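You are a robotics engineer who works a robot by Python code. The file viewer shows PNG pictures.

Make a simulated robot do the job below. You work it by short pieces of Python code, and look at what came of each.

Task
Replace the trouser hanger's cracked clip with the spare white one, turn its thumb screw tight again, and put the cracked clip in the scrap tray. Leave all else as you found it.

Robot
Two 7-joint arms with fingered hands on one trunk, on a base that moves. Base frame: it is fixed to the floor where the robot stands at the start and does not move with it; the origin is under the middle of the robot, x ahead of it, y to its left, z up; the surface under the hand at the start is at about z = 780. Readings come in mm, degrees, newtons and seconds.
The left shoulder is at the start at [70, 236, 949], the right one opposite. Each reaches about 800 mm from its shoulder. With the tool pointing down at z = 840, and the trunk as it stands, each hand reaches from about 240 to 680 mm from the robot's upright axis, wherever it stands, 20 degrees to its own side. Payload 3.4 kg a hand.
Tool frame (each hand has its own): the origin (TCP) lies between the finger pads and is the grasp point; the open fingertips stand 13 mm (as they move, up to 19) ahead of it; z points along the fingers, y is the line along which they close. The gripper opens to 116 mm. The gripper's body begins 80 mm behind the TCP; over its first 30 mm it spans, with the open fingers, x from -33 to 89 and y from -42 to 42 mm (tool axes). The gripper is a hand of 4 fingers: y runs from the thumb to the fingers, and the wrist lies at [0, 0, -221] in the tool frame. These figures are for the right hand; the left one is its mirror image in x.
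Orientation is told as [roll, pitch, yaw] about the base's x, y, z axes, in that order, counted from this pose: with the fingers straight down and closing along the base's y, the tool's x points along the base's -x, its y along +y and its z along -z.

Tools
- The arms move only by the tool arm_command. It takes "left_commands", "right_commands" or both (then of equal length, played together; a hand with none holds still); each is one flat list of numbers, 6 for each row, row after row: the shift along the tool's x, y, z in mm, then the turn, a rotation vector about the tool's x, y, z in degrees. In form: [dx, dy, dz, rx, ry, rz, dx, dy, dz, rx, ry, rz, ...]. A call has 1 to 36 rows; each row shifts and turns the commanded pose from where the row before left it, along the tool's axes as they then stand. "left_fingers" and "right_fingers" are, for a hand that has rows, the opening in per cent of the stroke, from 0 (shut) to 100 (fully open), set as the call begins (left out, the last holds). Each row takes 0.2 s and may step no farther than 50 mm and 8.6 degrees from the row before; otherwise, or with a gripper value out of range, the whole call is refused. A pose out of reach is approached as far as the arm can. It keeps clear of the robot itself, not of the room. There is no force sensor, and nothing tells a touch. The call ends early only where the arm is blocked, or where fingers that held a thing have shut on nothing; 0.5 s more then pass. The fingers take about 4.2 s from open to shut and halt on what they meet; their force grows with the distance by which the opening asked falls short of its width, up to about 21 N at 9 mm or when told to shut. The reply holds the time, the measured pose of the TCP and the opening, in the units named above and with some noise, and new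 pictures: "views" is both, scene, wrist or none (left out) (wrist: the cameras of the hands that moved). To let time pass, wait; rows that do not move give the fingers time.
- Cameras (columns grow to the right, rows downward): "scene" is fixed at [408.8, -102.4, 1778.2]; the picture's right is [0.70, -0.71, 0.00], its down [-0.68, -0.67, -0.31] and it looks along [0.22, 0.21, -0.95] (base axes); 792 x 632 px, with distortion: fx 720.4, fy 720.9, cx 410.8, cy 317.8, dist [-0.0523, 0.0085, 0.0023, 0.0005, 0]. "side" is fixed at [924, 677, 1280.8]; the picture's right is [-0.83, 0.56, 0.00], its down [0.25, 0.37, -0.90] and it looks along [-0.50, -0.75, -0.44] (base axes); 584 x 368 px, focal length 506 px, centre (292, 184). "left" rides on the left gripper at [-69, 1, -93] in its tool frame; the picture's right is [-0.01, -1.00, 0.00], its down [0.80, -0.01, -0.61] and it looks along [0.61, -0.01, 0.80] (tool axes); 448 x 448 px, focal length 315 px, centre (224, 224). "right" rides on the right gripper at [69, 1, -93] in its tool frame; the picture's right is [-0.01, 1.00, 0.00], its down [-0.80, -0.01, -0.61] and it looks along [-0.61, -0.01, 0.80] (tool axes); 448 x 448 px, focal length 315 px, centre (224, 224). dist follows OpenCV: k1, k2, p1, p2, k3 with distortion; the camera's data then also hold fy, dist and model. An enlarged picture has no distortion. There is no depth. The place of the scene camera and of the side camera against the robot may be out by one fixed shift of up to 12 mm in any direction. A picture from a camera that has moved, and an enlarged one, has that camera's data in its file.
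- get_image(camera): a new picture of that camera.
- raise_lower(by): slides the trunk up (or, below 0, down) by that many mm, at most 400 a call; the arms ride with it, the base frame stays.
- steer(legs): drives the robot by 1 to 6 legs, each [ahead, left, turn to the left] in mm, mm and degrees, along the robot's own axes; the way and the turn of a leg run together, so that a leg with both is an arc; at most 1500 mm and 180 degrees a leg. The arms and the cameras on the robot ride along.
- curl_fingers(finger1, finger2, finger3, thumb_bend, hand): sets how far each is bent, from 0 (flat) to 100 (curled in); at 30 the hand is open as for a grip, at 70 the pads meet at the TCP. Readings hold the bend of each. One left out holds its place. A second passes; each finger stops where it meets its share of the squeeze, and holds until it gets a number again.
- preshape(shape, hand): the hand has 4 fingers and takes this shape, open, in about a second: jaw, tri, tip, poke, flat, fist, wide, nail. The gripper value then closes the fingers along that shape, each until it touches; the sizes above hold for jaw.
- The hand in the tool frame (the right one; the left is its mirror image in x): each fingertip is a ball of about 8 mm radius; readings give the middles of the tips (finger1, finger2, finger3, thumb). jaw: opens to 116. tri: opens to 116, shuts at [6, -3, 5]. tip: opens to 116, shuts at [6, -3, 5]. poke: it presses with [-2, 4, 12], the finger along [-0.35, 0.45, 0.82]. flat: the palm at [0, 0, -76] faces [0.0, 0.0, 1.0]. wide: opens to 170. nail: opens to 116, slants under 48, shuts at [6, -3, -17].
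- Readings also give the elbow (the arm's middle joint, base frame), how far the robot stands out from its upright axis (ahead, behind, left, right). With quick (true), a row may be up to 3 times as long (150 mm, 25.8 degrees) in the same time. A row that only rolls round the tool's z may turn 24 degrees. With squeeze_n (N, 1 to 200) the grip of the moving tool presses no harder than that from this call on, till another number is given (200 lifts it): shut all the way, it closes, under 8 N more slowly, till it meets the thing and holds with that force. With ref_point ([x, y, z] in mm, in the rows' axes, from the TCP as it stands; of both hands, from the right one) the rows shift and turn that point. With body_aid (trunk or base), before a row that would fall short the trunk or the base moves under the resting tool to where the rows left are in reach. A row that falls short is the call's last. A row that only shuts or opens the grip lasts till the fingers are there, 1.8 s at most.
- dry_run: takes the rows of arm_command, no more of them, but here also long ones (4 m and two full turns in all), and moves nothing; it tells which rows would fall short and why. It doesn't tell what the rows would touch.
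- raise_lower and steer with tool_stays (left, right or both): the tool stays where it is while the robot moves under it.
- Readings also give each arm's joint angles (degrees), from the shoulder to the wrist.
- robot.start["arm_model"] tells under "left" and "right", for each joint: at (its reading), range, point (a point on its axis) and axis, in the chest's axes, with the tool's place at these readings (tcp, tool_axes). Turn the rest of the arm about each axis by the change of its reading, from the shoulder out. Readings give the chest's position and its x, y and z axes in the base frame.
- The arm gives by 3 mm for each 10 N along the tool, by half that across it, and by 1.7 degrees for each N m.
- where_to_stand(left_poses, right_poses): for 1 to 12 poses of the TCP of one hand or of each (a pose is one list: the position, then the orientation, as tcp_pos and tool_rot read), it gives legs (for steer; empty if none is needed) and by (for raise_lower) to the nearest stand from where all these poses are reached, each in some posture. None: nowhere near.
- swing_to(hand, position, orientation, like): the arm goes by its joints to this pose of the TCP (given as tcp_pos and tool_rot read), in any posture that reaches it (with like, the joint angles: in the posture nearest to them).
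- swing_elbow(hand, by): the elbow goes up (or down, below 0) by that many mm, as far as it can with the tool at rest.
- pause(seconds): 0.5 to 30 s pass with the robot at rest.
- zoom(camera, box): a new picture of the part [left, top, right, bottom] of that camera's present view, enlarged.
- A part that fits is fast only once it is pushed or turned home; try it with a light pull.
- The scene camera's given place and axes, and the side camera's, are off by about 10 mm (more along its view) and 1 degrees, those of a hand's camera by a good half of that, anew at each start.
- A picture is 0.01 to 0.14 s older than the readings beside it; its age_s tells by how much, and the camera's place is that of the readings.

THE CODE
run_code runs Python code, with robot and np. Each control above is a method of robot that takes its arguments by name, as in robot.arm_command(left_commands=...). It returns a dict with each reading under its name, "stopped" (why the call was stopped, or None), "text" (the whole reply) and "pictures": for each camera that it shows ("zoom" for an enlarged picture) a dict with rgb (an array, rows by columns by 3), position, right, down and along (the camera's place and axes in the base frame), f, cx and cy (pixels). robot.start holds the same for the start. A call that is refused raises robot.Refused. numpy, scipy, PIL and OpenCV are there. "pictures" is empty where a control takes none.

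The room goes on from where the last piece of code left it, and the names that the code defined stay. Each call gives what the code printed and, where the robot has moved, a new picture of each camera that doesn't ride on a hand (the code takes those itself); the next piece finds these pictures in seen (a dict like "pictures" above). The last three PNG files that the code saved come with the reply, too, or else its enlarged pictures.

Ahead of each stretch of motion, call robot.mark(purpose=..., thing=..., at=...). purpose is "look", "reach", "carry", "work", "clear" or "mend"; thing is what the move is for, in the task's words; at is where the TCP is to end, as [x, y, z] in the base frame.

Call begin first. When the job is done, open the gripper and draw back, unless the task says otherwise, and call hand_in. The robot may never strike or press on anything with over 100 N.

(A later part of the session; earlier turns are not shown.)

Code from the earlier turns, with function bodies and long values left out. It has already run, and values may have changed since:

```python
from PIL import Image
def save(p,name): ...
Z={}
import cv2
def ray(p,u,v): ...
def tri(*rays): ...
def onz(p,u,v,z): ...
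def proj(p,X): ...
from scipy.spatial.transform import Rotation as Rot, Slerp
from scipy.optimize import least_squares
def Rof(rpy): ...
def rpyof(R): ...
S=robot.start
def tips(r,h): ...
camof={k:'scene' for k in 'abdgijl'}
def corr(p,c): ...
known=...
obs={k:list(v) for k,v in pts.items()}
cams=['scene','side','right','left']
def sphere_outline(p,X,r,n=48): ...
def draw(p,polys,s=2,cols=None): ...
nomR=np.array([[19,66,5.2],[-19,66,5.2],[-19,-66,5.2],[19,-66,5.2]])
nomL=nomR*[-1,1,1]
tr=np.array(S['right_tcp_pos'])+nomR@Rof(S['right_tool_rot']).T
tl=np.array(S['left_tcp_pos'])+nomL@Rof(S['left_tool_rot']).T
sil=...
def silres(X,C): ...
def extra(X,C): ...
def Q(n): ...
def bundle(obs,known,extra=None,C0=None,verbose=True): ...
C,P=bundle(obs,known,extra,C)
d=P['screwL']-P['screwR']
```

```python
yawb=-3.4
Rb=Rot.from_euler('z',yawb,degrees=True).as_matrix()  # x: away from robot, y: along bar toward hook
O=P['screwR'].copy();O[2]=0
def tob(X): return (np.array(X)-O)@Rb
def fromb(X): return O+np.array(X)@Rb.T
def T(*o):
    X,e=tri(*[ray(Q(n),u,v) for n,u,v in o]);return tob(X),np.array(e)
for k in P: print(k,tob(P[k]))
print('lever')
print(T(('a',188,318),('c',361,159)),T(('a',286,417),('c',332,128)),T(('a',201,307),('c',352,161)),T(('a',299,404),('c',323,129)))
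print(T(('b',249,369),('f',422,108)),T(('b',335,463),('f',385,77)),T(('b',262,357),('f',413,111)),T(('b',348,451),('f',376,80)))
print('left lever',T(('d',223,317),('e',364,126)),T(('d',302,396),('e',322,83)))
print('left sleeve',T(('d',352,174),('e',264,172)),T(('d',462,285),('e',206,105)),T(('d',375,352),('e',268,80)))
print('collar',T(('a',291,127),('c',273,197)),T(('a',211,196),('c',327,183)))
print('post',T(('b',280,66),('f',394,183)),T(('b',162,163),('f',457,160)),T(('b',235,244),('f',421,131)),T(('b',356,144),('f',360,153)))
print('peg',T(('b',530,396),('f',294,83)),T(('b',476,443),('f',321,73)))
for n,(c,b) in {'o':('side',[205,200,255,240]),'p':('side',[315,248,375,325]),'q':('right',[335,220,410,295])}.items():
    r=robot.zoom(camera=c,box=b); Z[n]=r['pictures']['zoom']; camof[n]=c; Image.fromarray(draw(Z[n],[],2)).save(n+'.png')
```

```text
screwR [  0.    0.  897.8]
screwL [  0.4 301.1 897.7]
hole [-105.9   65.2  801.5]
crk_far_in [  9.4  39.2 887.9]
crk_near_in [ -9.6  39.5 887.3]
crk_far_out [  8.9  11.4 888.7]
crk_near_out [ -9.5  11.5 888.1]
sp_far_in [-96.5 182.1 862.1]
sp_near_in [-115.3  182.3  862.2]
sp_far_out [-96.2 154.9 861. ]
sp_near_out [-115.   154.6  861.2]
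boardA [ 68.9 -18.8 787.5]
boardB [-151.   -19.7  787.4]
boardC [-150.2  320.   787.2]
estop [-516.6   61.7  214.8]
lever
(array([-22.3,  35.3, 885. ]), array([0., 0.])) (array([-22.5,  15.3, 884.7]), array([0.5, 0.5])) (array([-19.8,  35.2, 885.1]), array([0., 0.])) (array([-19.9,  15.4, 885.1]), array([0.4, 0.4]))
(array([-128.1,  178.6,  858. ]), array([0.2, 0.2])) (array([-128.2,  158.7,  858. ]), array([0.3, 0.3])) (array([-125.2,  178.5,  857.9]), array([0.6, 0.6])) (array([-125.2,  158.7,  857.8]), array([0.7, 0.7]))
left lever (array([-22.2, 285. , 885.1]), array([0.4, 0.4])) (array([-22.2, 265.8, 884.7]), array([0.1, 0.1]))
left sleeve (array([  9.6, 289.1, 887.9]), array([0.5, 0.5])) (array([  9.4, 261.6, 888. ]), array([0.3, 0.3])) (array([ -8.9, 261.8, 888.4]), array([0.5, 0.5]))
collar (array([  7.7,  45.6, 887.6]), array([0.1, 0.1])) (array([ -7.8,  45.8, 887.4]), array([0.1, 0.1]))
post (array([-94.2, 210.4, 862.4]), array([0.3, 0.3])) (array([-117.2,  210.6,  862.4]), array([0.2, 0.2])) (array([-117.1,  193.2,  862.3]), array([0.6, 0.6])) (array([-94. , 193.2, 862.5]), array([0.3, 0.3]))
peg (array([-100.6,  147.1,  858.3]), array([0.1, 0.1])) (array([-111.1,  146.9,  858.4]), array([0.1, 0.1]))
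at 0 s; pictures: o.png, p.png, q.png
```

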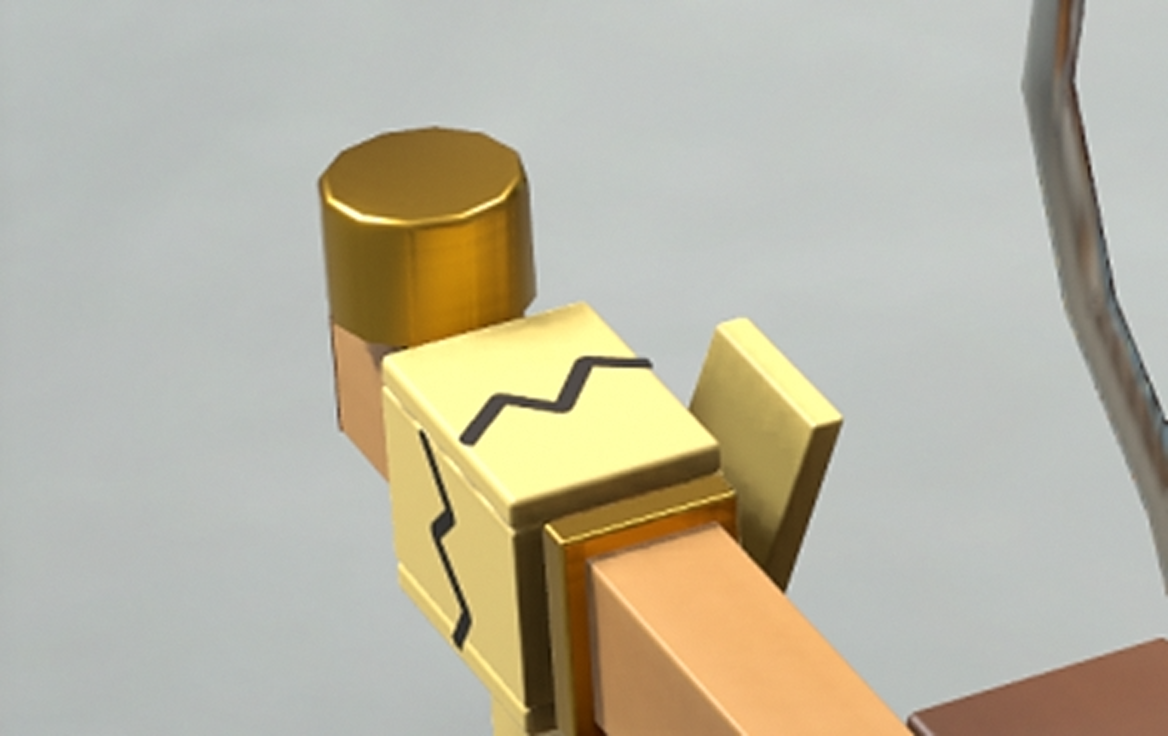

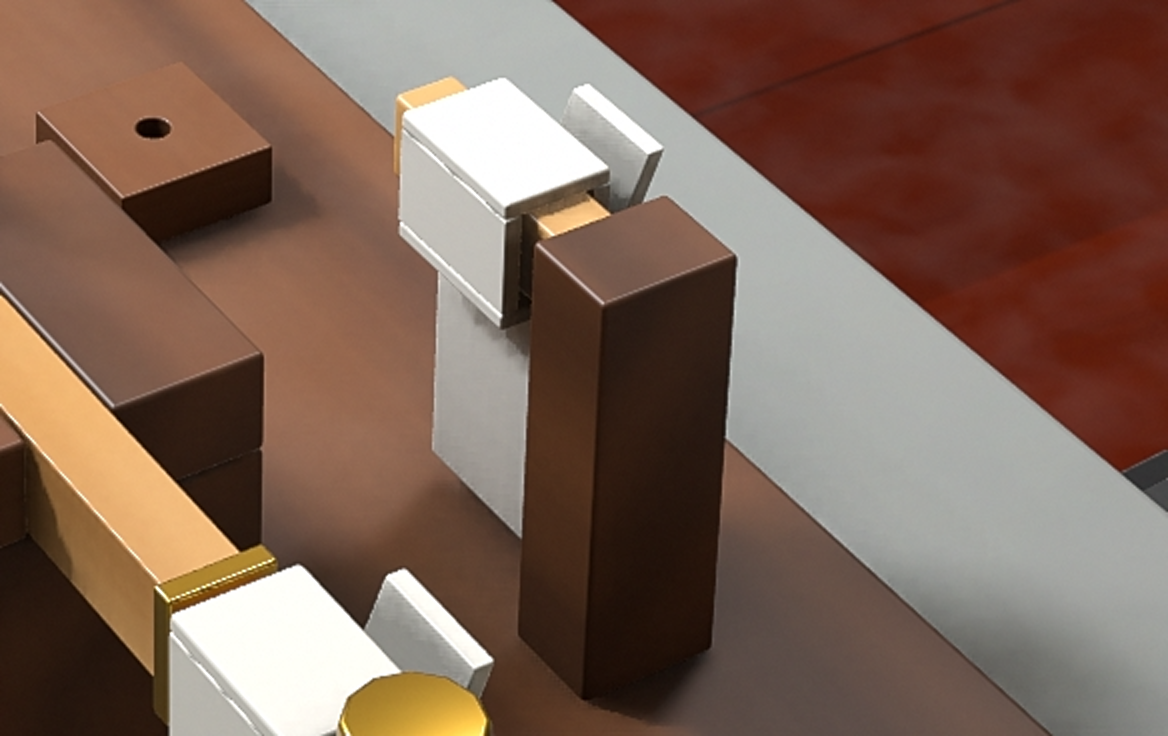

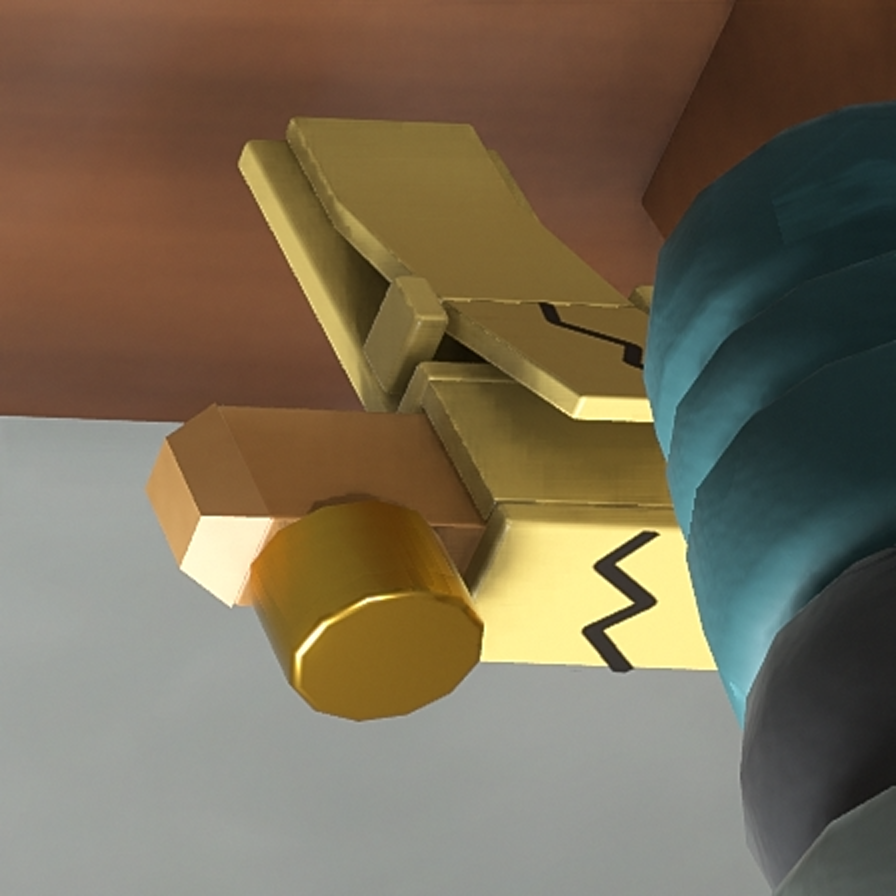

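```python
def onplane(n,u,v,ax,val):
    o,d=ray(Q(n),u,v);o=tob(o);d=d@Rb;return o+d*(val-o[ax])/d[ax]
print('hook',[onplane('h',u,v,0,0) for u,v in[(201,45),(211,17),(235,83),(221,150)]])
print('sleeve bottom',onplane('p',503/2,328/2,0,-96.3),onplane('e',264,242,0,9.5),'jaw bottom',onplane('e',287,364,1,286.5),onplane('e',299,360,1,286.5))
print('bar',onplane('e',325,225,0,6),onplane('e',323,278,0,6),onplane('q',217/2,405/2,0,-6),onplane('q',272/2,518/2,0,-6))
print('tip',T(('a',521,481),('q',199/2,516/2)),T(('a',557,450),('q',181/2,570/2)),T(('a',518,501),('q',167/2,438/2)))
print('lever low',onplane('q',455/2,303/2,1,15.4),onplane('q',335/2,205/2,1,15.4),onplane('q',294/2,118/2,1,15.4))
print('table edge',[onz(Q('S0'),u,v,776) for u,v in[(180,288),(360,490)]])
print('base front',[onz(Q('L0'),u/2,v/2,z) for u,v,z in[(660,207,150),(660,207,60),(515,350,150),(805,300,150)]])
print('box',[onz(Q('L0'),u/2,v/2,z) for u,v,z in[(243,325,100),(220,130,100),(243,325,300)]])
lp=[[636,28,905,0,0,y] for y in(-120,0,120)]+[[636,28,960,0,0,0]]
rp=[[631,53,885,0,0,86.6],[698,-325,830,0,0,86.6],[534,202,858,0,0,86.6],[534,120,950,0,0,86.6]]
print(robot.where_to_stand(left_poses=lp,right_poses=rp)['text'])
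AM=S['arm_model']
def fk(h,q):
    m=AM[h];R=np.eye(3);t=np.zeros(3);ps=[]
    for a,p,q0,qq in zip(m['axis'],m['point'],m['at'],q):
        ps.append(R@np.array(p)+t)
        r=Rot.from_rotvec(np.array(a)/np.linalg.norm(a)*np.radians(qq-q0)).as_matrix()
        t=t+R@(np.array(p)-r@np.array(p));R=R@r
    return R@np.array(m['tcp'])+t,R@np.array(m['tool_axes']).T,ps
def ik(h,p,R,chest,q0=None):
    m=AM[h];q0=np.array(m['at'] if q0 is None else q0,float);lo,hi=np.array(m['range']).T
    def f(q):
        a,b,_=fk(h,q);return np.r_[a+chest-p,300*Rot.from_matrix(b@R.T).as_rotvec(),.01*(q-q0)[:6]]
    s=least_squares(f,np.clip(q0,lo+1,hi-1),bounds=(lo,hi));return s.x,np.linalg.norm(s.fun[:6]),fk(h,s.x)[2][3]+chest
for ch in([153,0,949],[153,30,949],[153,30,1100],[133,30,1100]):
    print(ch)
    for h,ps in(('left',lp),('right',rp)):
        for p in ps: print('  ',h,p,*ik(h,np.array(p[:3]),Rof(p[3:]),np.array(ch)))
```

```text
hook [array([  0. , 123.6, 960.1]), array([ -0. , 140. , 988.3]), array([ -0. , 171.1, 955.5]), array([  0. , 148.6, 891.5])]
sleeve bottom [-96.3 182.9 839.4] [  9.5 288.8 865.5] jaw bottom [  0.1 286.5 818.2] [ -3.6 286.5 817.7]
bar [  6.  309.2 885.8] [  6.  309.2 869.4] [ -6.   -8.8 870.3] [ -6.   -8.7 886.1]
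tip (array([ -4. , -14.4, 884.1]), array([0.1, 0.1])) (array([  2.7, -14.6, 884.7]), array([0.1, 0.1])) (array([ -3.9, -14.3, 873.2]), array([0.2, 0.2]))
lever low [-13.5  15.4 862.1] [ -4.5  15.4 835.9] [ -5.5  15.4 822.2]
table edge [array([441.4, 367.7, 776. ]), array([418.2, -27.5, 776. ])]
base front [array([226.7,  19.7, 150. ]), array([200.5, -10.3,  60. ]), array([-22.7, 225. , 150. ]), array([  76. , -258.3,  150. ])]
box [array([ -2.5, 716.7, 100. ]), array([319.4, 690.9, 100. ]), array([ 96.8, 647.1, 300. ])]
legs: [[225.0, 75.0, 0.0]]
by: 200.0
[153, 0, 949]
   left [636, 28, 905, 0, 0, -120] [ 130.7   10.1 -116.2   73.5  -46.9   87.8 -157.1] 0.0007553840095275083 [ 436.   258.  1118.8]
   left [636, 28, 905, 0, 0, 0] [ 130.7   10.1 -116.2   73.5  -46.9   87.8  -37.1] 0.0007551260997236954 [ 436.   258.1 1118.8]
   left [636, 28, 905, 0, 0, 120] [ 130.7   10.1 -116.2   73.5  -46.9   87.8   82.9] 0.0007554214775064445 [ 436.   258.  1118.8]
   left [636, 28, 960, 0, 0, 0] [ 134.1    7.1 -115.2   64.4  -43.4   95.4  -40.6] 0.0010885440161899115 [ 425.8  243.3 1132.3]
   right [631, 53, 885, 0, 0, 86.6] [ 118.5   -2.1 -102.1   61.   -58.9   93.3   64.3] 0.001087714842954224 [ 462.5 -199.  1074.3]
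   right [698, -325, 830, 0, 0, 86.6] [ 117.9   46.8 -115.4   73.8  -70.8   91.3   26.4] 0.0013402807099826724 [ 408.3 -418.4 1035. ]
   right [534, 202, 858, 0, 0, 86.6] [112.5 -23.  -90.   54.4 -68.   93.4  81.8] 13.175100387145765 [ 442.6 -103.6 1041.7]
   right [534, 120, 950, 0, 0, 86.6] [127.9 -10.3 -93.7  62.  -51.9  98.2  77.3] 0.0011877490769156744 [ 429.5 -159.8 1110.5]
[153, 30, 949]
   left [636, 28, 905, 0, 0, -120] [ 129.4    4.6 -115.2   68.2  -46.    88.4 -156.1] 0.0009669533931913289 [ 440.3  261.5 1114.8]
   left [636, 28, 905, 0, 0, 0] [ 129.4    4.6 -115.2   68.2  -46.    88.4  -36.1] 0.0009661820897843187 [ 440.2  261.5 1114.8]
   left [636, 28, 905, 0, 0, 120] [ 129.4    4.6 -115.2   68.2  -46.    88.4   83.9] 0.0009668284047510987 [ 440.3  261.5 1114.8]
   left [636, 28, 960, 0, 0, 0] [ 132.7    1.3 -114.4   58.5  -42.7   96.3  -39.8] 0.0016619224178958053 [ 429.4  245.6 1127.2]
   right [631, 53, 885, 0, 0, 86.6] [ 119.1    4.4 -102.2   68.   -59.6   92.6   64.6] 0.0006408500558783555 [ 463.4 -200.  1078. ]
   right [698, -325, 830, 0, 0, 86.6] [ 118.1   48.9 -116.3   71.4  -71.5   91.9   22. ] 0.0013030604184074569 [ 402.1 -395.9 1032.2]
   right [534, 202, 858, 0, 0, 86.6] [119.2 -19.9 -98.5  58.6 -56.9  89.4  79.6] 0.0017092141883466017 [ 438.4  -87.2 1066.8]
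   right [534, 120, 950, 0, 0, 86.6] [128.   -3.2 -93.5  70.6 -52.2  97.3  78.5] 0.0005739158053442583 [ 435.2 -162.9 1115.3]
[153, 30, 1100]
   left [636, 28, 905, 0, 0, -120] [ 116.2    6.6 -119.8   80.   -57.9   71.3 -149. ] 0.001197730096547985 [ 473.   272.  1209.3]
   left [636, 28, 905, 0, 0, 0] [ 116.2    6.6 -119.8   80.   -57.9   71.3  -29. ] 0.001198026402873054 [ 473.   272.  1209.3]
   left [636, 28, 905, 0, 0, 120] [ 116.2    6.6 -119.8   80.   -57.9   71.3   91. ] 0.001197797120467157 [ 473.   272.  1209.3]
   left [636, 28, 960, 0, 0, 0] [ 121.5    6.8 -117.8   77.9  -53.3   77.   -31.1] 0.0010016454656595676 [ 461.3  272.5 1233.2]
   right [631, 53, 885, 0, 0, 86.6] [ 105.7    6.2 -109.5   77.7  -70.3   76.9   69.9] 0.0012490547449306218 [ 487.5 -209.3 1166.1]
   right [698, -325, 830, 0, 0, 86.6] [ 103.8   49.8 -121.1   74.5  -75.4   73.1   23.6] 0.0019767070216610166 [ 413.8 -399.7 1132.6]
   right [534, 202, 858, 0, 0, 86.6] [ 103.4  -20.4 -108.5   65.9  -68.3   74.8   84.7] 0.0015070340343553545 [ 462.8  -86.1 1149. ]
   right [534, 120, 950, 0, 0, 86.6] [ 114.2   -0.5 -101.3   87.   -64.7   80.8   86.4] 0.0011964784939890605 [ 471.7 -176.2 1207.8]
[133, 30, 1100]
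   left [636, 28, 905, 0, 0, -120] [ 114.6    4.5 -120.6   73.6  -56.8   72.6 -152.9] 0.0011507499233750994 [ 456.   262.1 1202.2]
   left [636, 28, 905, 0, 0, 0] [ 114.6    4.5 -120.6   73.7  -56.8   72.6  -32.9] 0.0011507316102998626 [ 456.   262.2 1202.2]
   left [636, 28, 905, 0, 0, 120] [ 114.6    4.5 -120.6   73.6  -56.8   72.6   87.1] 0.001150770676134985 [ 456.   262.1 1202.2]
   left [636, 28, 960, 0, 0, 0] [ 119.9    4.5 -118.7   71.4  -52.6   78.3  -34.9] 0.0010310695732205152 [ 445.3  261.8 1225.8]
   right [631, 53, 885, 0, 0, 86.6] [ 104.8    4.  -110.    71.2  -69.4   77.7   65.7] 0.001107103902164163 [ 468.6 -199.1 1161.3]
   right [698, -325, 830, 0, 0, 86.6] [ 101.6   45.3 -120.1   66.8  -73.3   73.7   20.3] 0.001613129139147916 [ 409.  -383.9 1128.6]
   right [534, 202, 858, 0, 0, 86.6] [ 102.3  -21.5 -109.3   60.3  -67.5   75.8   80.4] 0.0018352167247935847 [ 441.4  -81.3 1143.4]
   right [534, 120, 950, 0, 0, 86.6] [ 113.6   -1.4 -102.3   82.4  -64.5   81.4   82.7] 0.0010726204262672462 [ 452.6 -171.9 1204.4]
at 0 s; pictures: scene, side
```

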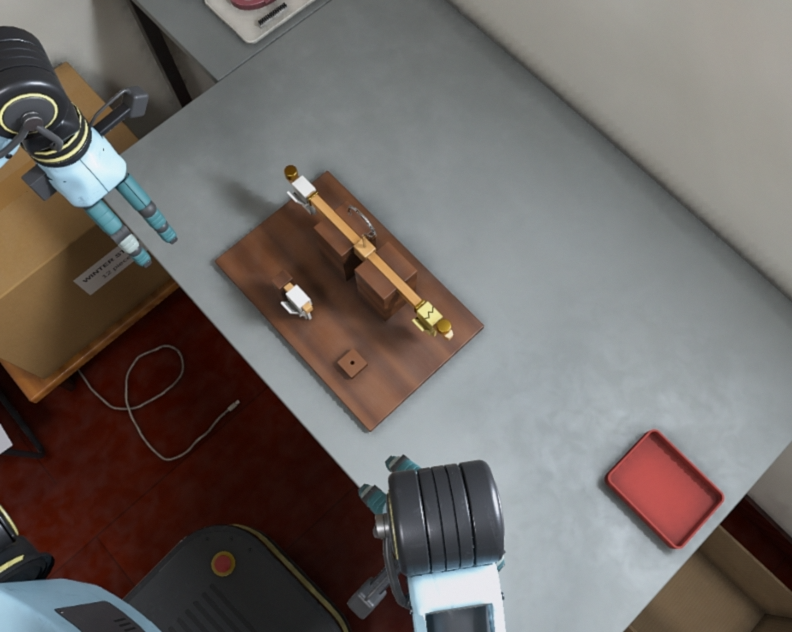

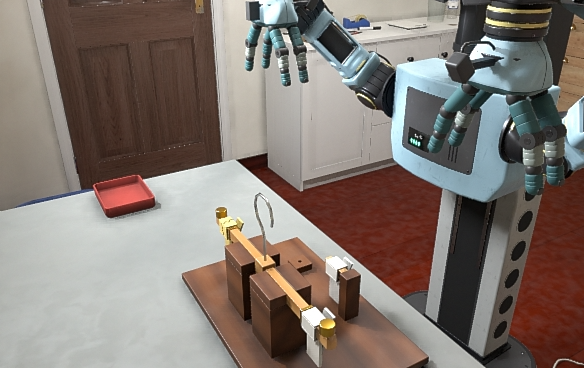

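```python
print('stand',[onplane('g',u,v,2,886) for u,v in[(409,260),(477,326),(548,263),(483,198),(316,165),(380,230),(389,104)]])
robot.mark(purpose='reach',thing='thumb screw',at=[636,28,905])
r=robot.steer(legs=[[180,70,0]]);print(r['text'])
r=robot.preshape(shape='tri',hand='left');print(r['text']);last=r
```

```text
stand [array([-29.4, 137.1, 886. ]), array([-27.9,  79.8, 886. ]), array([ 29. ,  80.2, 886. ]), array([ 29. , 136.5, 886. ]), array([-29.5, 220.1, 886. ]), array([-29.3, 162.8, 886. ]), array([ 29.1, 220.5, 886. ])]
time: 2.3
left_tcp_pos: [628.0, 421.7, 1058.6]
left_tool_rot: [-0.1, 0.1, 0.0]
left_opening: 116.0
left_shape: jaw
left_bend: [30.0, 30.0, 30.0, 30.0]
left_fingertips: [[-19.6, 66.1, 5.4], [18.5, 66.8, 5.4], [20.2, -66.1, 5.1], [-19.4, -66.5, 4.7]]
left_joint angles: [154.3, 42.8, -130.3, 67.2, -53.5, 115.3, -73.7]
left_elbow: [364.1, 476.6, 1135.5]
right_tcp_pos: [618.9, -54.4, 1061.6]
right_tool_rot: [-0.1, 0.0, -0.2]
right_opening: 115.7
right_shape: jaw
right_bend: [30.0, 30.0, 30.0, 30.0]
right_fingertips: [[18.8, 65.2, 5.6], [-19.0, 65.4, 4.8], [-18.8, -66.1, 5.4], [19.1, -65.8, 5.6]]
right_joint angles: [137.2, 23.5, -97.5, 69.2, -52.0, 115.2, 141.5]
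right_elbow: [432.7, -251.6, 1136.0]
trunk travel left (down, up): [-456.0, 484.0]
robot x, y, heading: [180.8, 68.3, -0.2]
stands out: [541.0, 263.0, 481.0, 388.0]
chest position: [184.2, 70.2, 949.7]
chest axes: [[1.0, -0.0011, -0.0021], [0.0011, 1.0, -0.0006], [0.0021, 0.0006, 1.0]]
time: 3.2
left_tcp_pos: [628.5, 421.7, 1058.3]
left_tool_rot: [-0.1, 0.1, 0.0]
left_opening: 116.0
left_shape: tri
left_bend: [30.0, 30.0, 30.0, 30.0]
left_fingertips: [[-19.6, 66.1, 5.4], [18.5, 66.8, 5.4], [20.2, -66.1, 5.1], [-19.4, -66.5, 4.7]]
left_joint angles: [154.3, 42.8, -130.3, 67.2, -53.5, 115.3, -73.8]
left_elbow: [364.1, 476.6, 1135.5]
right_tcp_pos: [619.4, -54.4, 1061.3]
right_tool_rot: [-0.1, 0.0, -0.2]
right_opening: 115.7
right_shape: jaw
right_bend: [30.0, 30.0, 30.0, 30.0]
right_fingertips: [[18.8, 65.2, 5.6], [-19.0, 65.4, 4.8], [-18.8, -66.1, 5.4], [19.1, -65.8, 5.6]]
right_joint angles: [137.1, 23.5, -97.5, 69.2, -52.0, 115.2, 141.5]
right_elbow: [432.7, -251.6, 1136.0]
trunk travel left (down, up): [-456.0, 484.0]
robot x, y, heading: [180.8, 68.3, -0.2]
stands out: [541.0, 263.0, 481.0, 388.0]
chest position: [184.6, 70.3, 949.7]
chest axes: [[1.0, -0.0012, -0.0025], [0.0012, 1.0, -0.0007], [0.0025, 0.0007, 1.0]]
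at 3 s; pictures: scene, side
```

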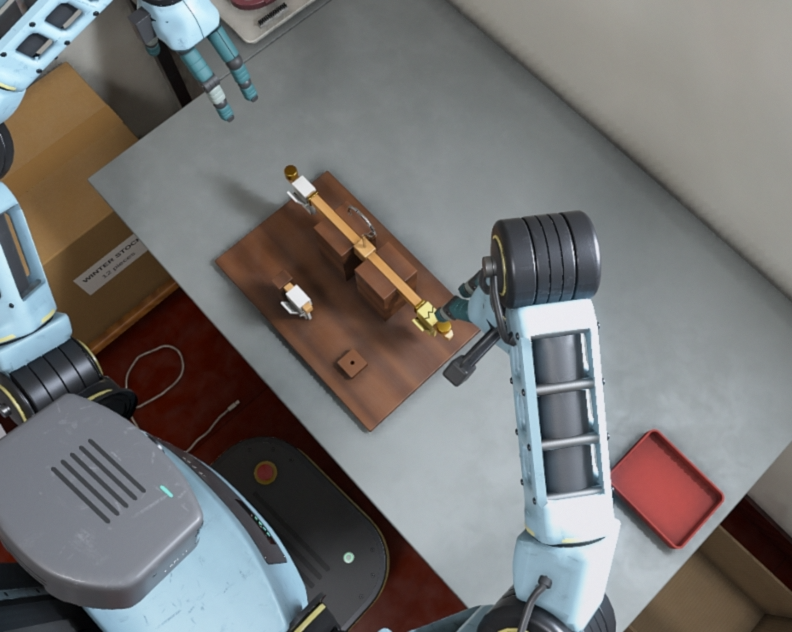

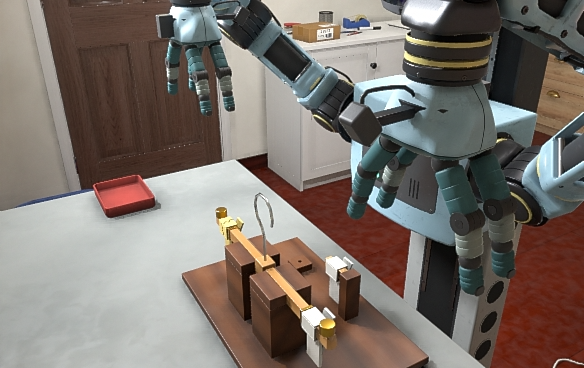

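```python
def shot(n,c,box=None,s=None):
    if box is None: r=robot.get_image(camera=c);p=r['pictures'][c]
    else: r=robot.zoom(camera=c,box=[int(round(b)) for b in box]);p=r['pictures']['zoom']
    Z[n]=p;camof[n]=c
    if s: Image.fromarray(draw(p,[],s)).save(n+'.png')
    return r
r=shot('L1','left',s=2);print(r['text']);shot('R1','right',s=2)
def pose(r,h): return np.array(r[h+'_tcp_pos'],float),Rof(r[h+'_tool_rot'])
def rows_from(poses):
    out=[]
    for (p0,Ra),(p1,Rc) in zip(poses[:-1],poses[1:]):
        out+=list(Ra.T@(p1-p0))+list(Rot.from_matrix(Ra.T@Rc).as_rotvec(degrees=True))
    return [round(float(x),4) for x in out]
from scipy.interpolate import PchipInterpolator
def path(way,ts):
    # way: list of [x,y,z,roll,pitch,yaw]; ts: row index of each
    f=PchipInterpolator(ts,np.array(way,float))
    return [(w[:3],Rof(w[3:])) for w in f(np.arange(ts[-1]+1))]
def cur(r,h): return list(r[h+'_tcp_pos'])+list(r[h+'_tool_rot'])
Lw=[cur(last,'left'),[615,240,1040,0,0,-55],[630,75,1025,0,0,-100],[636,28,960,0,0,-123.4]];Lt=[0,7,13,17]
Rw=[cur(last,'right'),[610,-170,1020,0,0,45],[610,-210,960,0,0,86.6]];Rt=[0,8,17]
lr=rows_from(path(Lw,Lt));rr=rows_from(path(Rw,Rt))
print(np.array(lr).reshape(-1,6))
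print(robot.dry_run(left_commands=lr,right_commands=rr)['text'])
```

```text
taken
[[  3.9 -25.2   2.7  -0.   -0.    8. ]
 [ -0.4 -25.7   2.7  -0.   -0.    8. ]
 [ -4.7 -25.4   2.7  -0.   -0.    7.9]
 [ -8.9 -24.5   2.6  -0.   -0.    7.9]
 [-12.7 -22.9   2.6  -0.   -0.    7.8]
 [-16.3 -20.8   2.6  -0.   -0.    7.7]
 [-19.4 -18.2   2.6  -0.   -0.    7.7]
 [-23.9 -15.7   2.3   0.    0.    7.8]
 [-28.4 -12.2   1.9   0.    0.    7.8]
 [-30.4  -7.5   1.9   0.    0.    7.8]
 [-29.4  -2.6   2.2   0.    0.    7.6]
 [-25.7   1.3   2.9   0.    0.    7.3]
 [-19.5   3.5   3.9   0.    0.    6.8]
 [-14.8   4.4   8.6   0.    0.    6.4]
 [-12.5   5.3  15.3   0.    0.    6. ]
 [ -9.5   5.4  19.6   0.    0.    5.7]
 [ -6.    4.5  21.5   0.    0.    5.4]]
every row is in reach
left fingertips at the last pose, as now bent (base frame): [[679.0, -24.0, 955.0], [700.0, 8.0, 955.0], [590.0, 81.0, 955.0], [569.0, 49.0, 955.0]]
right fingertips at the last pose, as now bent (base frame): [[543.0, -226.0, 956.0], [545.0, -188.0, 956.0], [677.0, -195.0, 955.0], [674.0, -233.0, 955.0]]
at 3 s; pictures: scene, side, L1.png, R1.png
```

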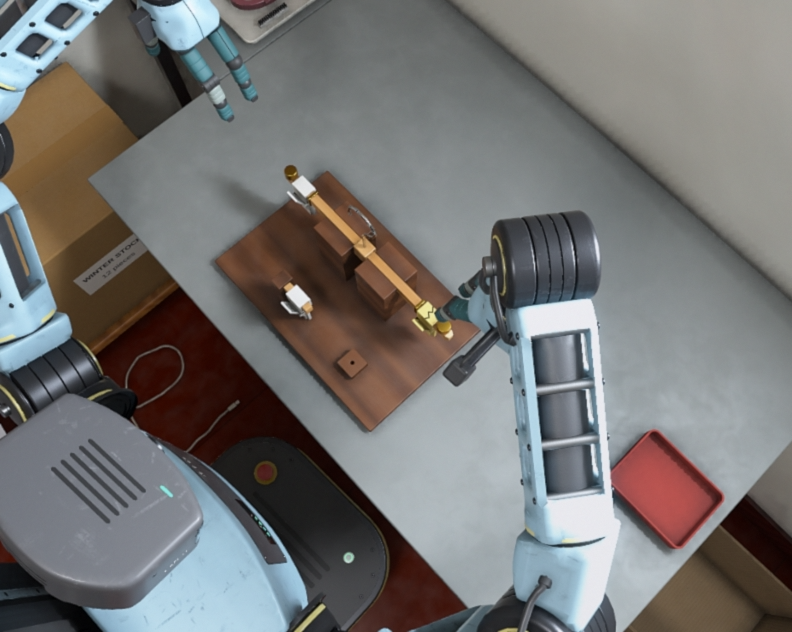

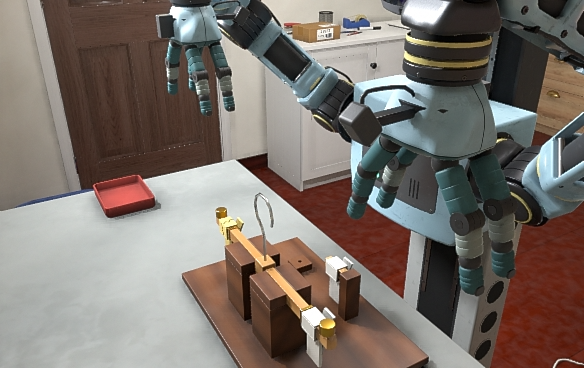

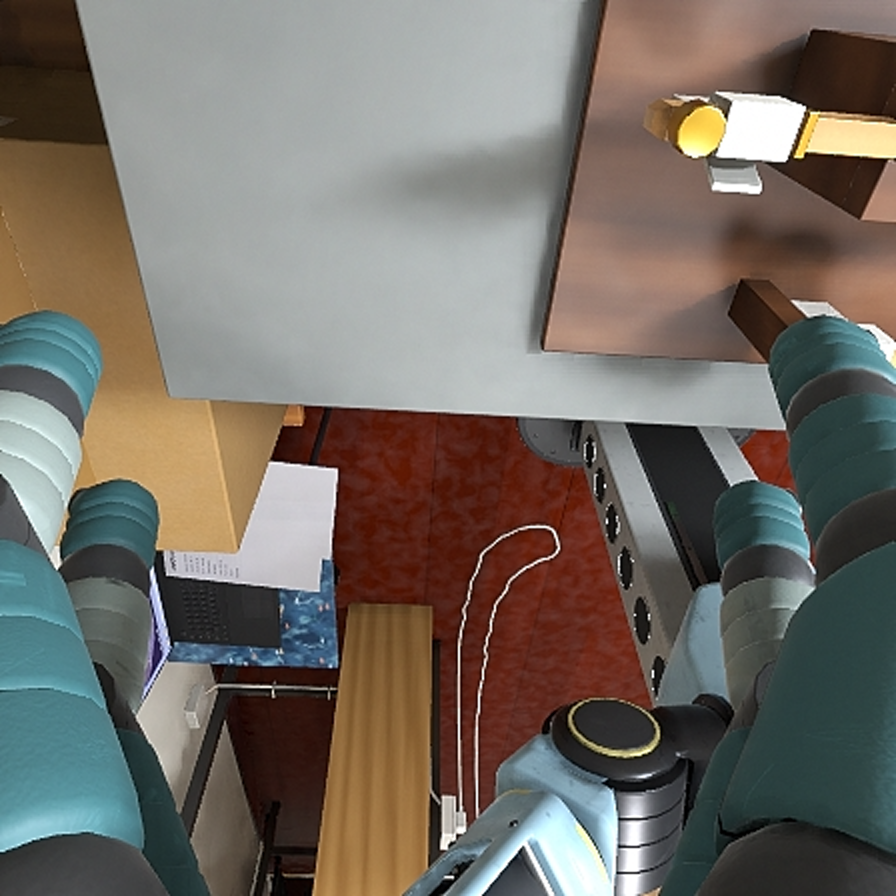

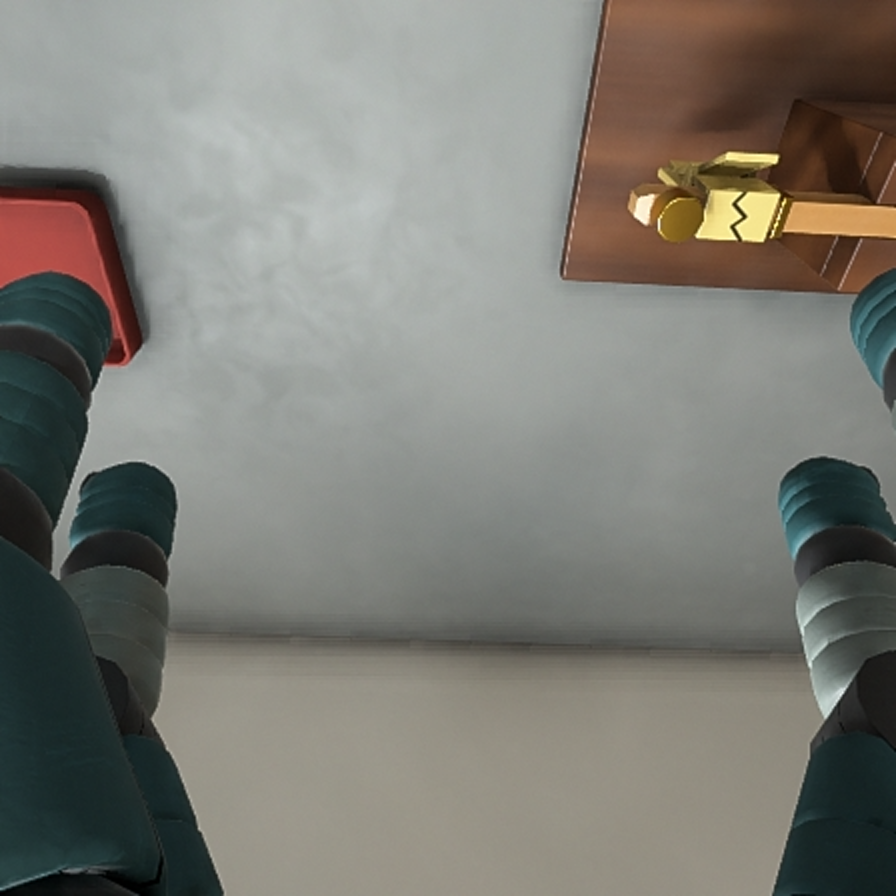

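```python
obs['screwL'].append(('L1',701/2,131/2));obs['boardC'].append(('L1',544/2,350/2))
obs['screwR'].append(('R1',680/2,219/2));obs['boardA'].append(('R1',565/2,279/2));obs['crk_far_out'].append(('R1',695/2,239/2));obs['crk_far_in'].append(('R1',765/2,243/2));obs['crk_near_in'].append(('R1',781/2,194/2))
obs['postNL']=[('b',162,163),('f',457,160)]
obs['L_far_out']=[('d',352,174),('e',264,172),('L1',730/2,94/2)]
obs['L_near_in']=[('d',375,352),('e',268,80),('L1',787/2,162/2)]
obs['tabcorner']=[('S1',89,180,1.5),('L1',167/2,397/2,1.5)]
Z['S1']=seen['scene'];camof['S1']='scene'
C,P=bundle(obs,known,extra,C);print(C)
way=[cur(last,'right'),[610,-210,960,0,0,86.6],[631,59,930,0,0,86.6],[631,59,885,0,0,86.6],[627,-10,885,0,0,86.6],[698,-325,860,0,0,86.6],[560,50,950,0,0,86.6],[534,208,920,0,0,86.6],[534,208,858,0,0,86.6],[532,160,858,0,0,86.6],[540,0,890,0,0,86.6],[627,-10,885,0,0,86.6]]
print(robot.dry_run(right_commands=rows_from([(np.array(w[:3]),Rof(w[3:])) for w in way]))['text'])
```

```text
known m [0.  0.2]
known m [-1.  -0.4]
known m [-0.3  0.1]
known m [0.4 0.7]
known k [-0.8  0.4]
known k [-0.3  0.6]
known k [1.5 0.2]
known k [-0.7  0.3]
known j [-1.9  0.9]
known j [ 0.5 -0.7]
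known l [0.7 0.5]
known l [ 0.7 -0. ]
screwR [635.2  28.7 899.3] [0.3 0.3 0.6 0.8]
screwL [653.5 328.6 899.4] [0.3 0.2 0.4]
hole [534.2  99.9 803.1] [0.6 0.4 0.8]
crk_far_in [647.1  67.9 889.7] [0.8 0.2 0.6]
crk_near_in [628.3  69.1 888.9] [0.6 0.3 0.4]
crk_far_out [645.1  39.7 890.1] [0.2 0.3 0.1]
crk_near_out [626.8  40.8 889.5] [0.5 0.3 0.4]
sp_far_in [550.3 215.9 863.7] [0.2 0.2]
sp_near_in [531.7 217.2 863.8] [0. 0.]
sp_far_out [549.  188.8 862.6] [0.2 0.2]
sp_near_out [530.3 189.6 862.8] [0.1 0.1]
boardA [703.1   6.9 789.8] [1.2 0.4 0.9 1.2]
boardB [484.5  17.9 789.4] [1.2 0.9 1.3]
boardC [505.1 356.3 789.5] [0.6 0.6 0.3]
estop [126.5 123.7 218.2] [0.1 0.1]
postNL [531.5 245.5 864.1] [0.2 0.2]
L_far_out [662.8 316.7 889.6] [0.9 0.6 1.1]
L_near_in [641.8 289.9 890.5] [0.3 0.7 0.8]
tabcorner [460.3 611.5 776.6] [1.9 1.9]
{'scene': array([11.3, 13.3,  4.3, -0.3,  0.7,  0.7]), 'side': array([-3.9, -5.1,  4. ,  0.2, -0.4,  0. ]), 'right': array([-5.7, -0.7, 13.7,  0. , -0. , -0.1]), 'left': array([ 2.7, -4.9,  2.8,  0.1,  0. ,  0. ])}
every row is in reach
right fingertips at the last pose, as now bent (base frame): [[559.0, -26.0, 881.0], [561.0, 12.0, 881.0], [693.0, 5.0, 881.0], [691.0, -33.0, 881.0]]
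at 3 s; pictures: scene, side
```

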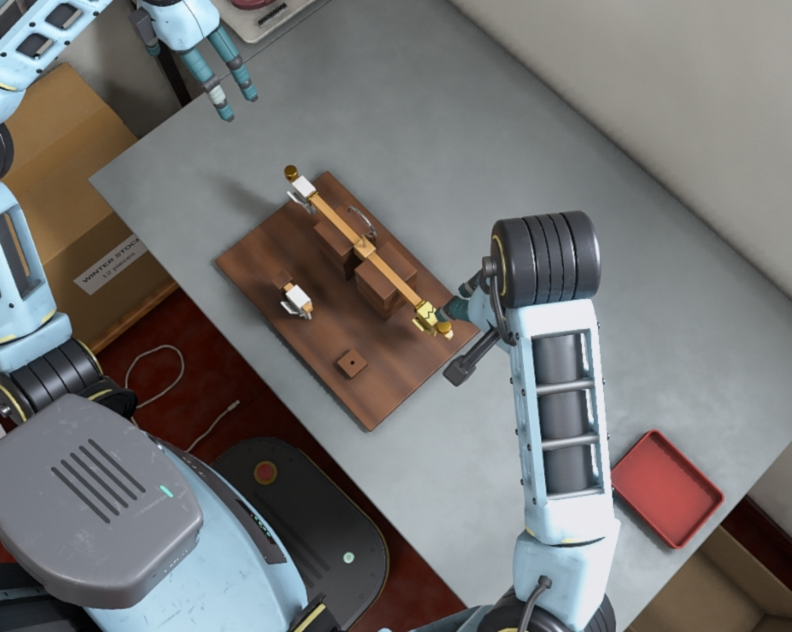

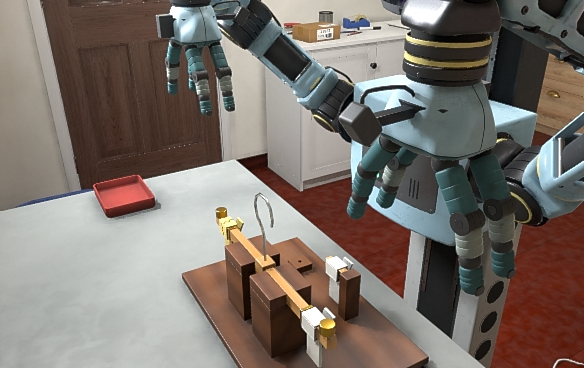

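```python
O=P['screwR'].copy();O[2]=0
def tcp_for(pt,yaw,off):
    p=np.array(pt,float)-Rof([0,0,yaw])@np.array(off,float);return list(p)+[0,0,yaw]
def brief(r,h):
    print(r['time'],r['stopped'],h,r[h+'_tcp_pos'],r[h+'_tool_rot'],'open',r[h+'_opening'],'bend',r[h+'_bend'],'\n tips',r[h+'_fingertips'],'\n q',r[h+'_joint angles'],'elbow',r[h+'_elbow'],'chest',r['chest position'])
endL=tcp_for([O[0],O[1],935],-118.4,[-6,-3,0])
Lw=[cur(last,'left'),[615,240,1042,0,0,-55],[628,75,1025,0,0,-100],endL];Lt=[0,7,13,18]
Rw=[cur(last,'right'),[620,-165,1020,0,0,45],[622,-190,960,0,0,86.6]];Rt=[0,8,18]
robot.mark(purpose='reach',thing='thumb screw',at=endL[:3])
r=robot.arm_command(left_commands=rows_from(path(Lw,Lt)),right_commands=rows_from(path(Rw,Rt)),left_fingers=26,views='wrist');last=r
print(endL);brief(r,'left');brief(r,'right')
shot('L2','left',s=2);shot('R2','right',[170,20,320,170],s=2);shot('D2','side',[170,150,290,240],s=2)
```

```text
[np.float64(640.6519043819152), np.float64(32.595506386984454), np.float64(935.0), 0, 0, -118.4]
8.2 None left [638.9, 33.4, 936.5] [-0.4, -0.1, -118.5] open 29.8 bend [60.0, 60.0, 60.0, 60.0] 
 tips [[-19.1, 23.2, 4.7], [18.6, 23.0, 4.7], [18.8, -23.3, 6.1], [-19.0, -22.8, 4.8]] 
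 q [126.9, 2.3, -102.5, 66.3, -52.1, 96.1, -146.6] elbow [475.4, 291.2, 1109.9] chest [184.0, 68.7, 950.1]
8.2 None right [621.0, -189.6, 960.0] [0.0, -0.1, 86.5] open 115.7 bend [30.0, 30.0, 30.0, 30.0] 
 tips [[18.8, 65.2, 5.6], [-19.0, 65.4, 4.8], [-18.8, -66.1, 5.4], [19.1, -65.8, 5.6]] 
 q [134.3, 51.8, -105.4, 93.9, -61.4, 107.8, 46.5] elbow [391.6, -361.5, 1075.6] chest [184.0, 68.7, 950.1]
at 8 s; pictures: scene, side, L2.png, R2.png, D2.png
```

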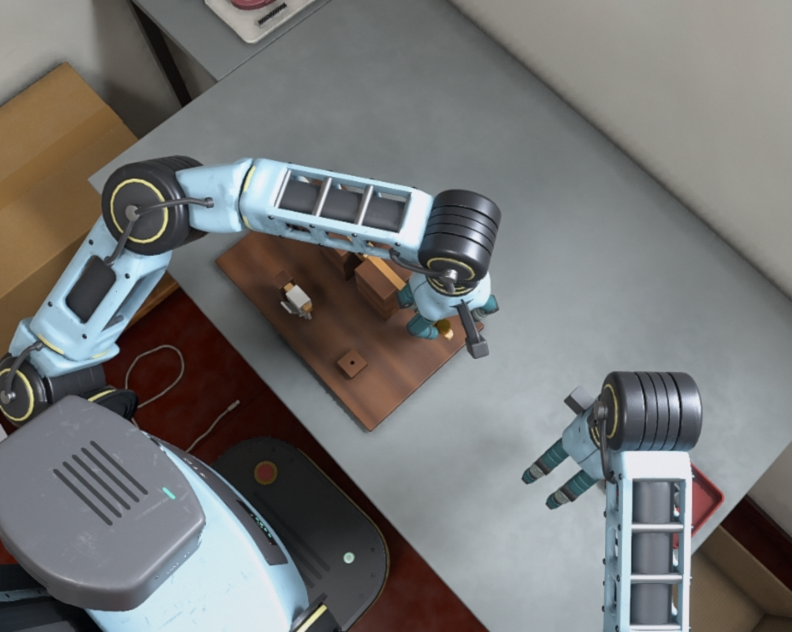

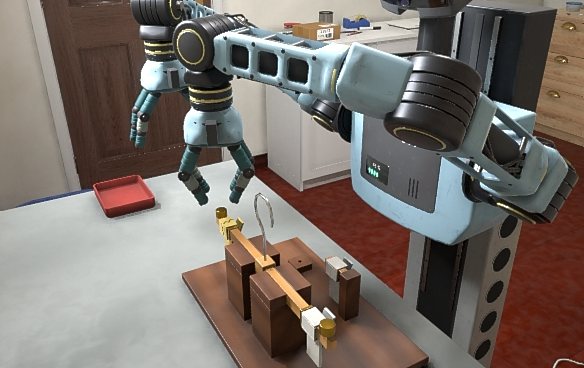

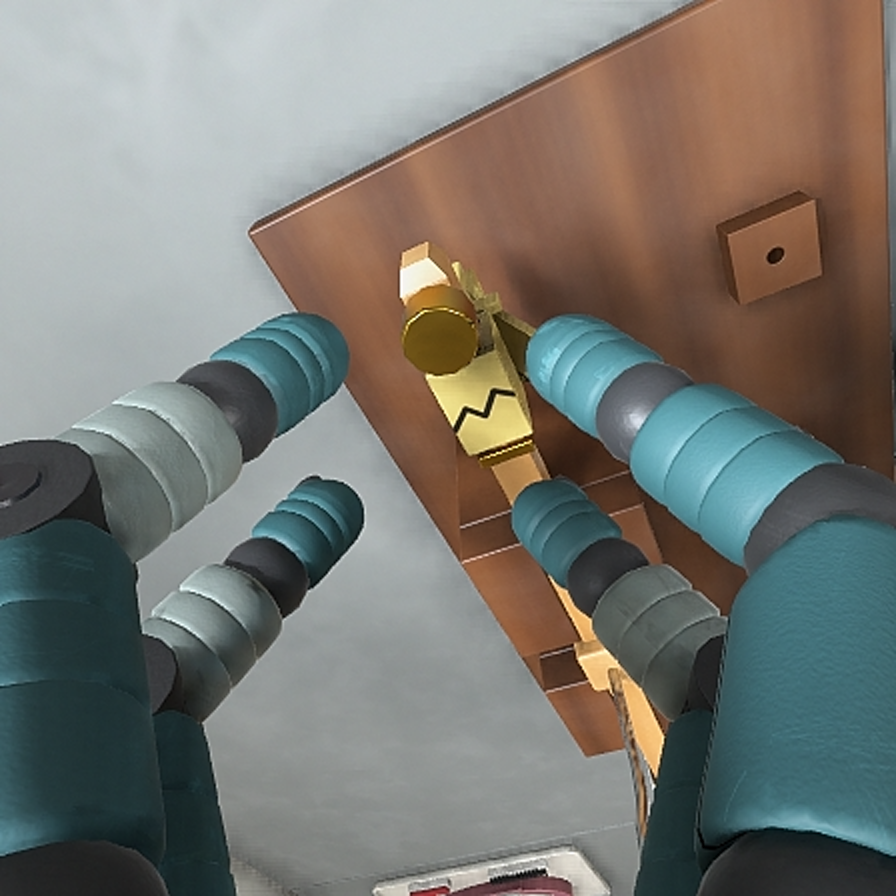

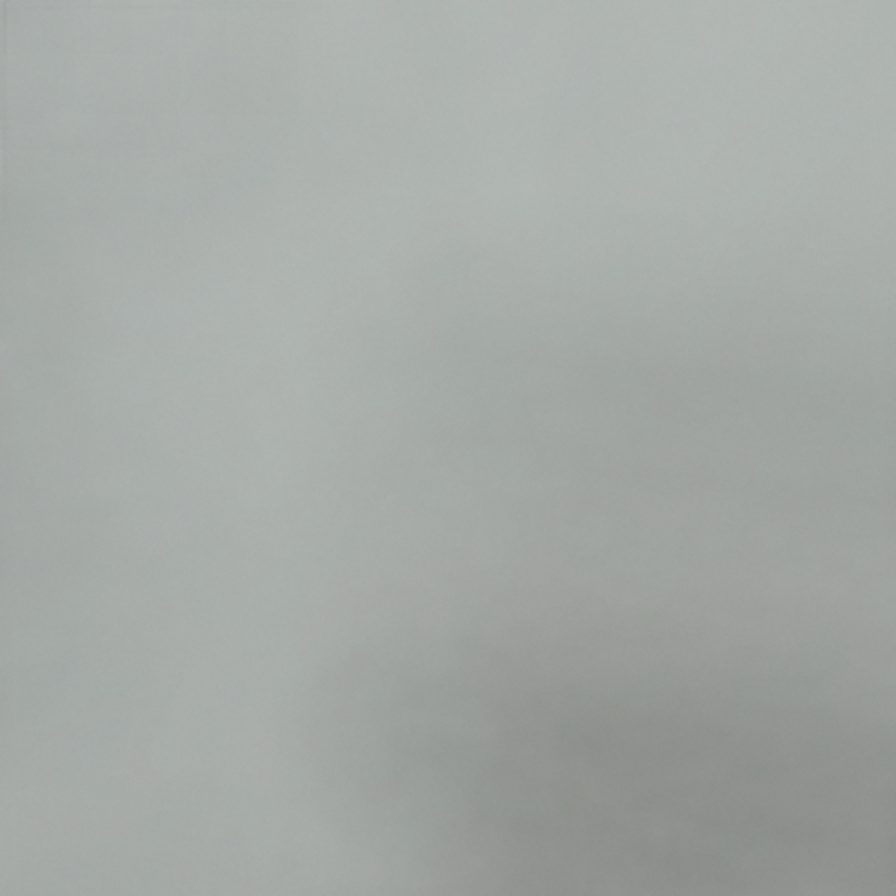

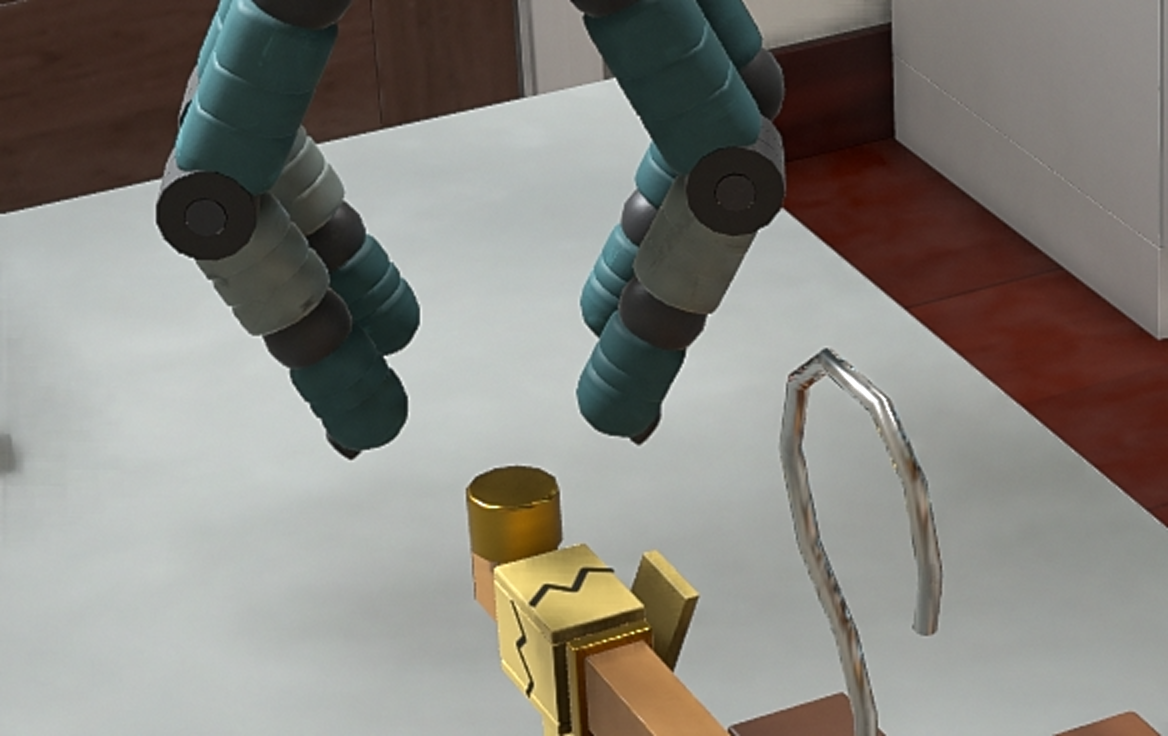

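```python
print(last['left_shape'])
def zoomat(n,c,X,half,s=2):
    shot('_',c);u,v=proj(Q('_'),X);H,W=Z['_']['rgb'].shape[:2]
    hw=half*W/H
    u=np.clip(u,hw,W-hw);v=np.clip(v,half,H-half)
    shot(n,c,[u-hw,v-half,u+hw,v+half],s)
tl2=tips(last,'left');print(tl2)
zoomat('R2','right',[635,29,915],45)
zoomat('D2','side',[635,29,920],31)
zoomat('L2z','left',[635,29,899],70)
def circ(c,r): return [np.array(c)+r*np.array([np.cos(t),np.sin(t),0]) for t in np.linspace(0,2*np.pi,40)]
def over(n,balls=(),lines=(),s=2):
    q=Q(n);pl=[sphere_outline(q,x,8) for x in balls]+[[proj(q,x) for x in l] for l in lines]
    Image.fromarray(draw(Z[n],pl,s)).save(n+'.png')
cliptop=[fromb([x,y,889.6]) for x,y in[(-9.5,11.5),(9.5,11.5),(9.5,39.5),(-9.5,39.5),(-9.5,11.5)]]
for n in('R2','D2','L2z'): over(n,tl2,[circ(P['screwR'],9),cliptop])
```

```text
tri
[[650.1   5.6 931.7]
 [668.   38.8 931.6]
 [627.4  61.1 930.5]
 [609.8  27.6 931.9]]
at 8 s; pictures: R2.png, D2.png, L2z.png
```

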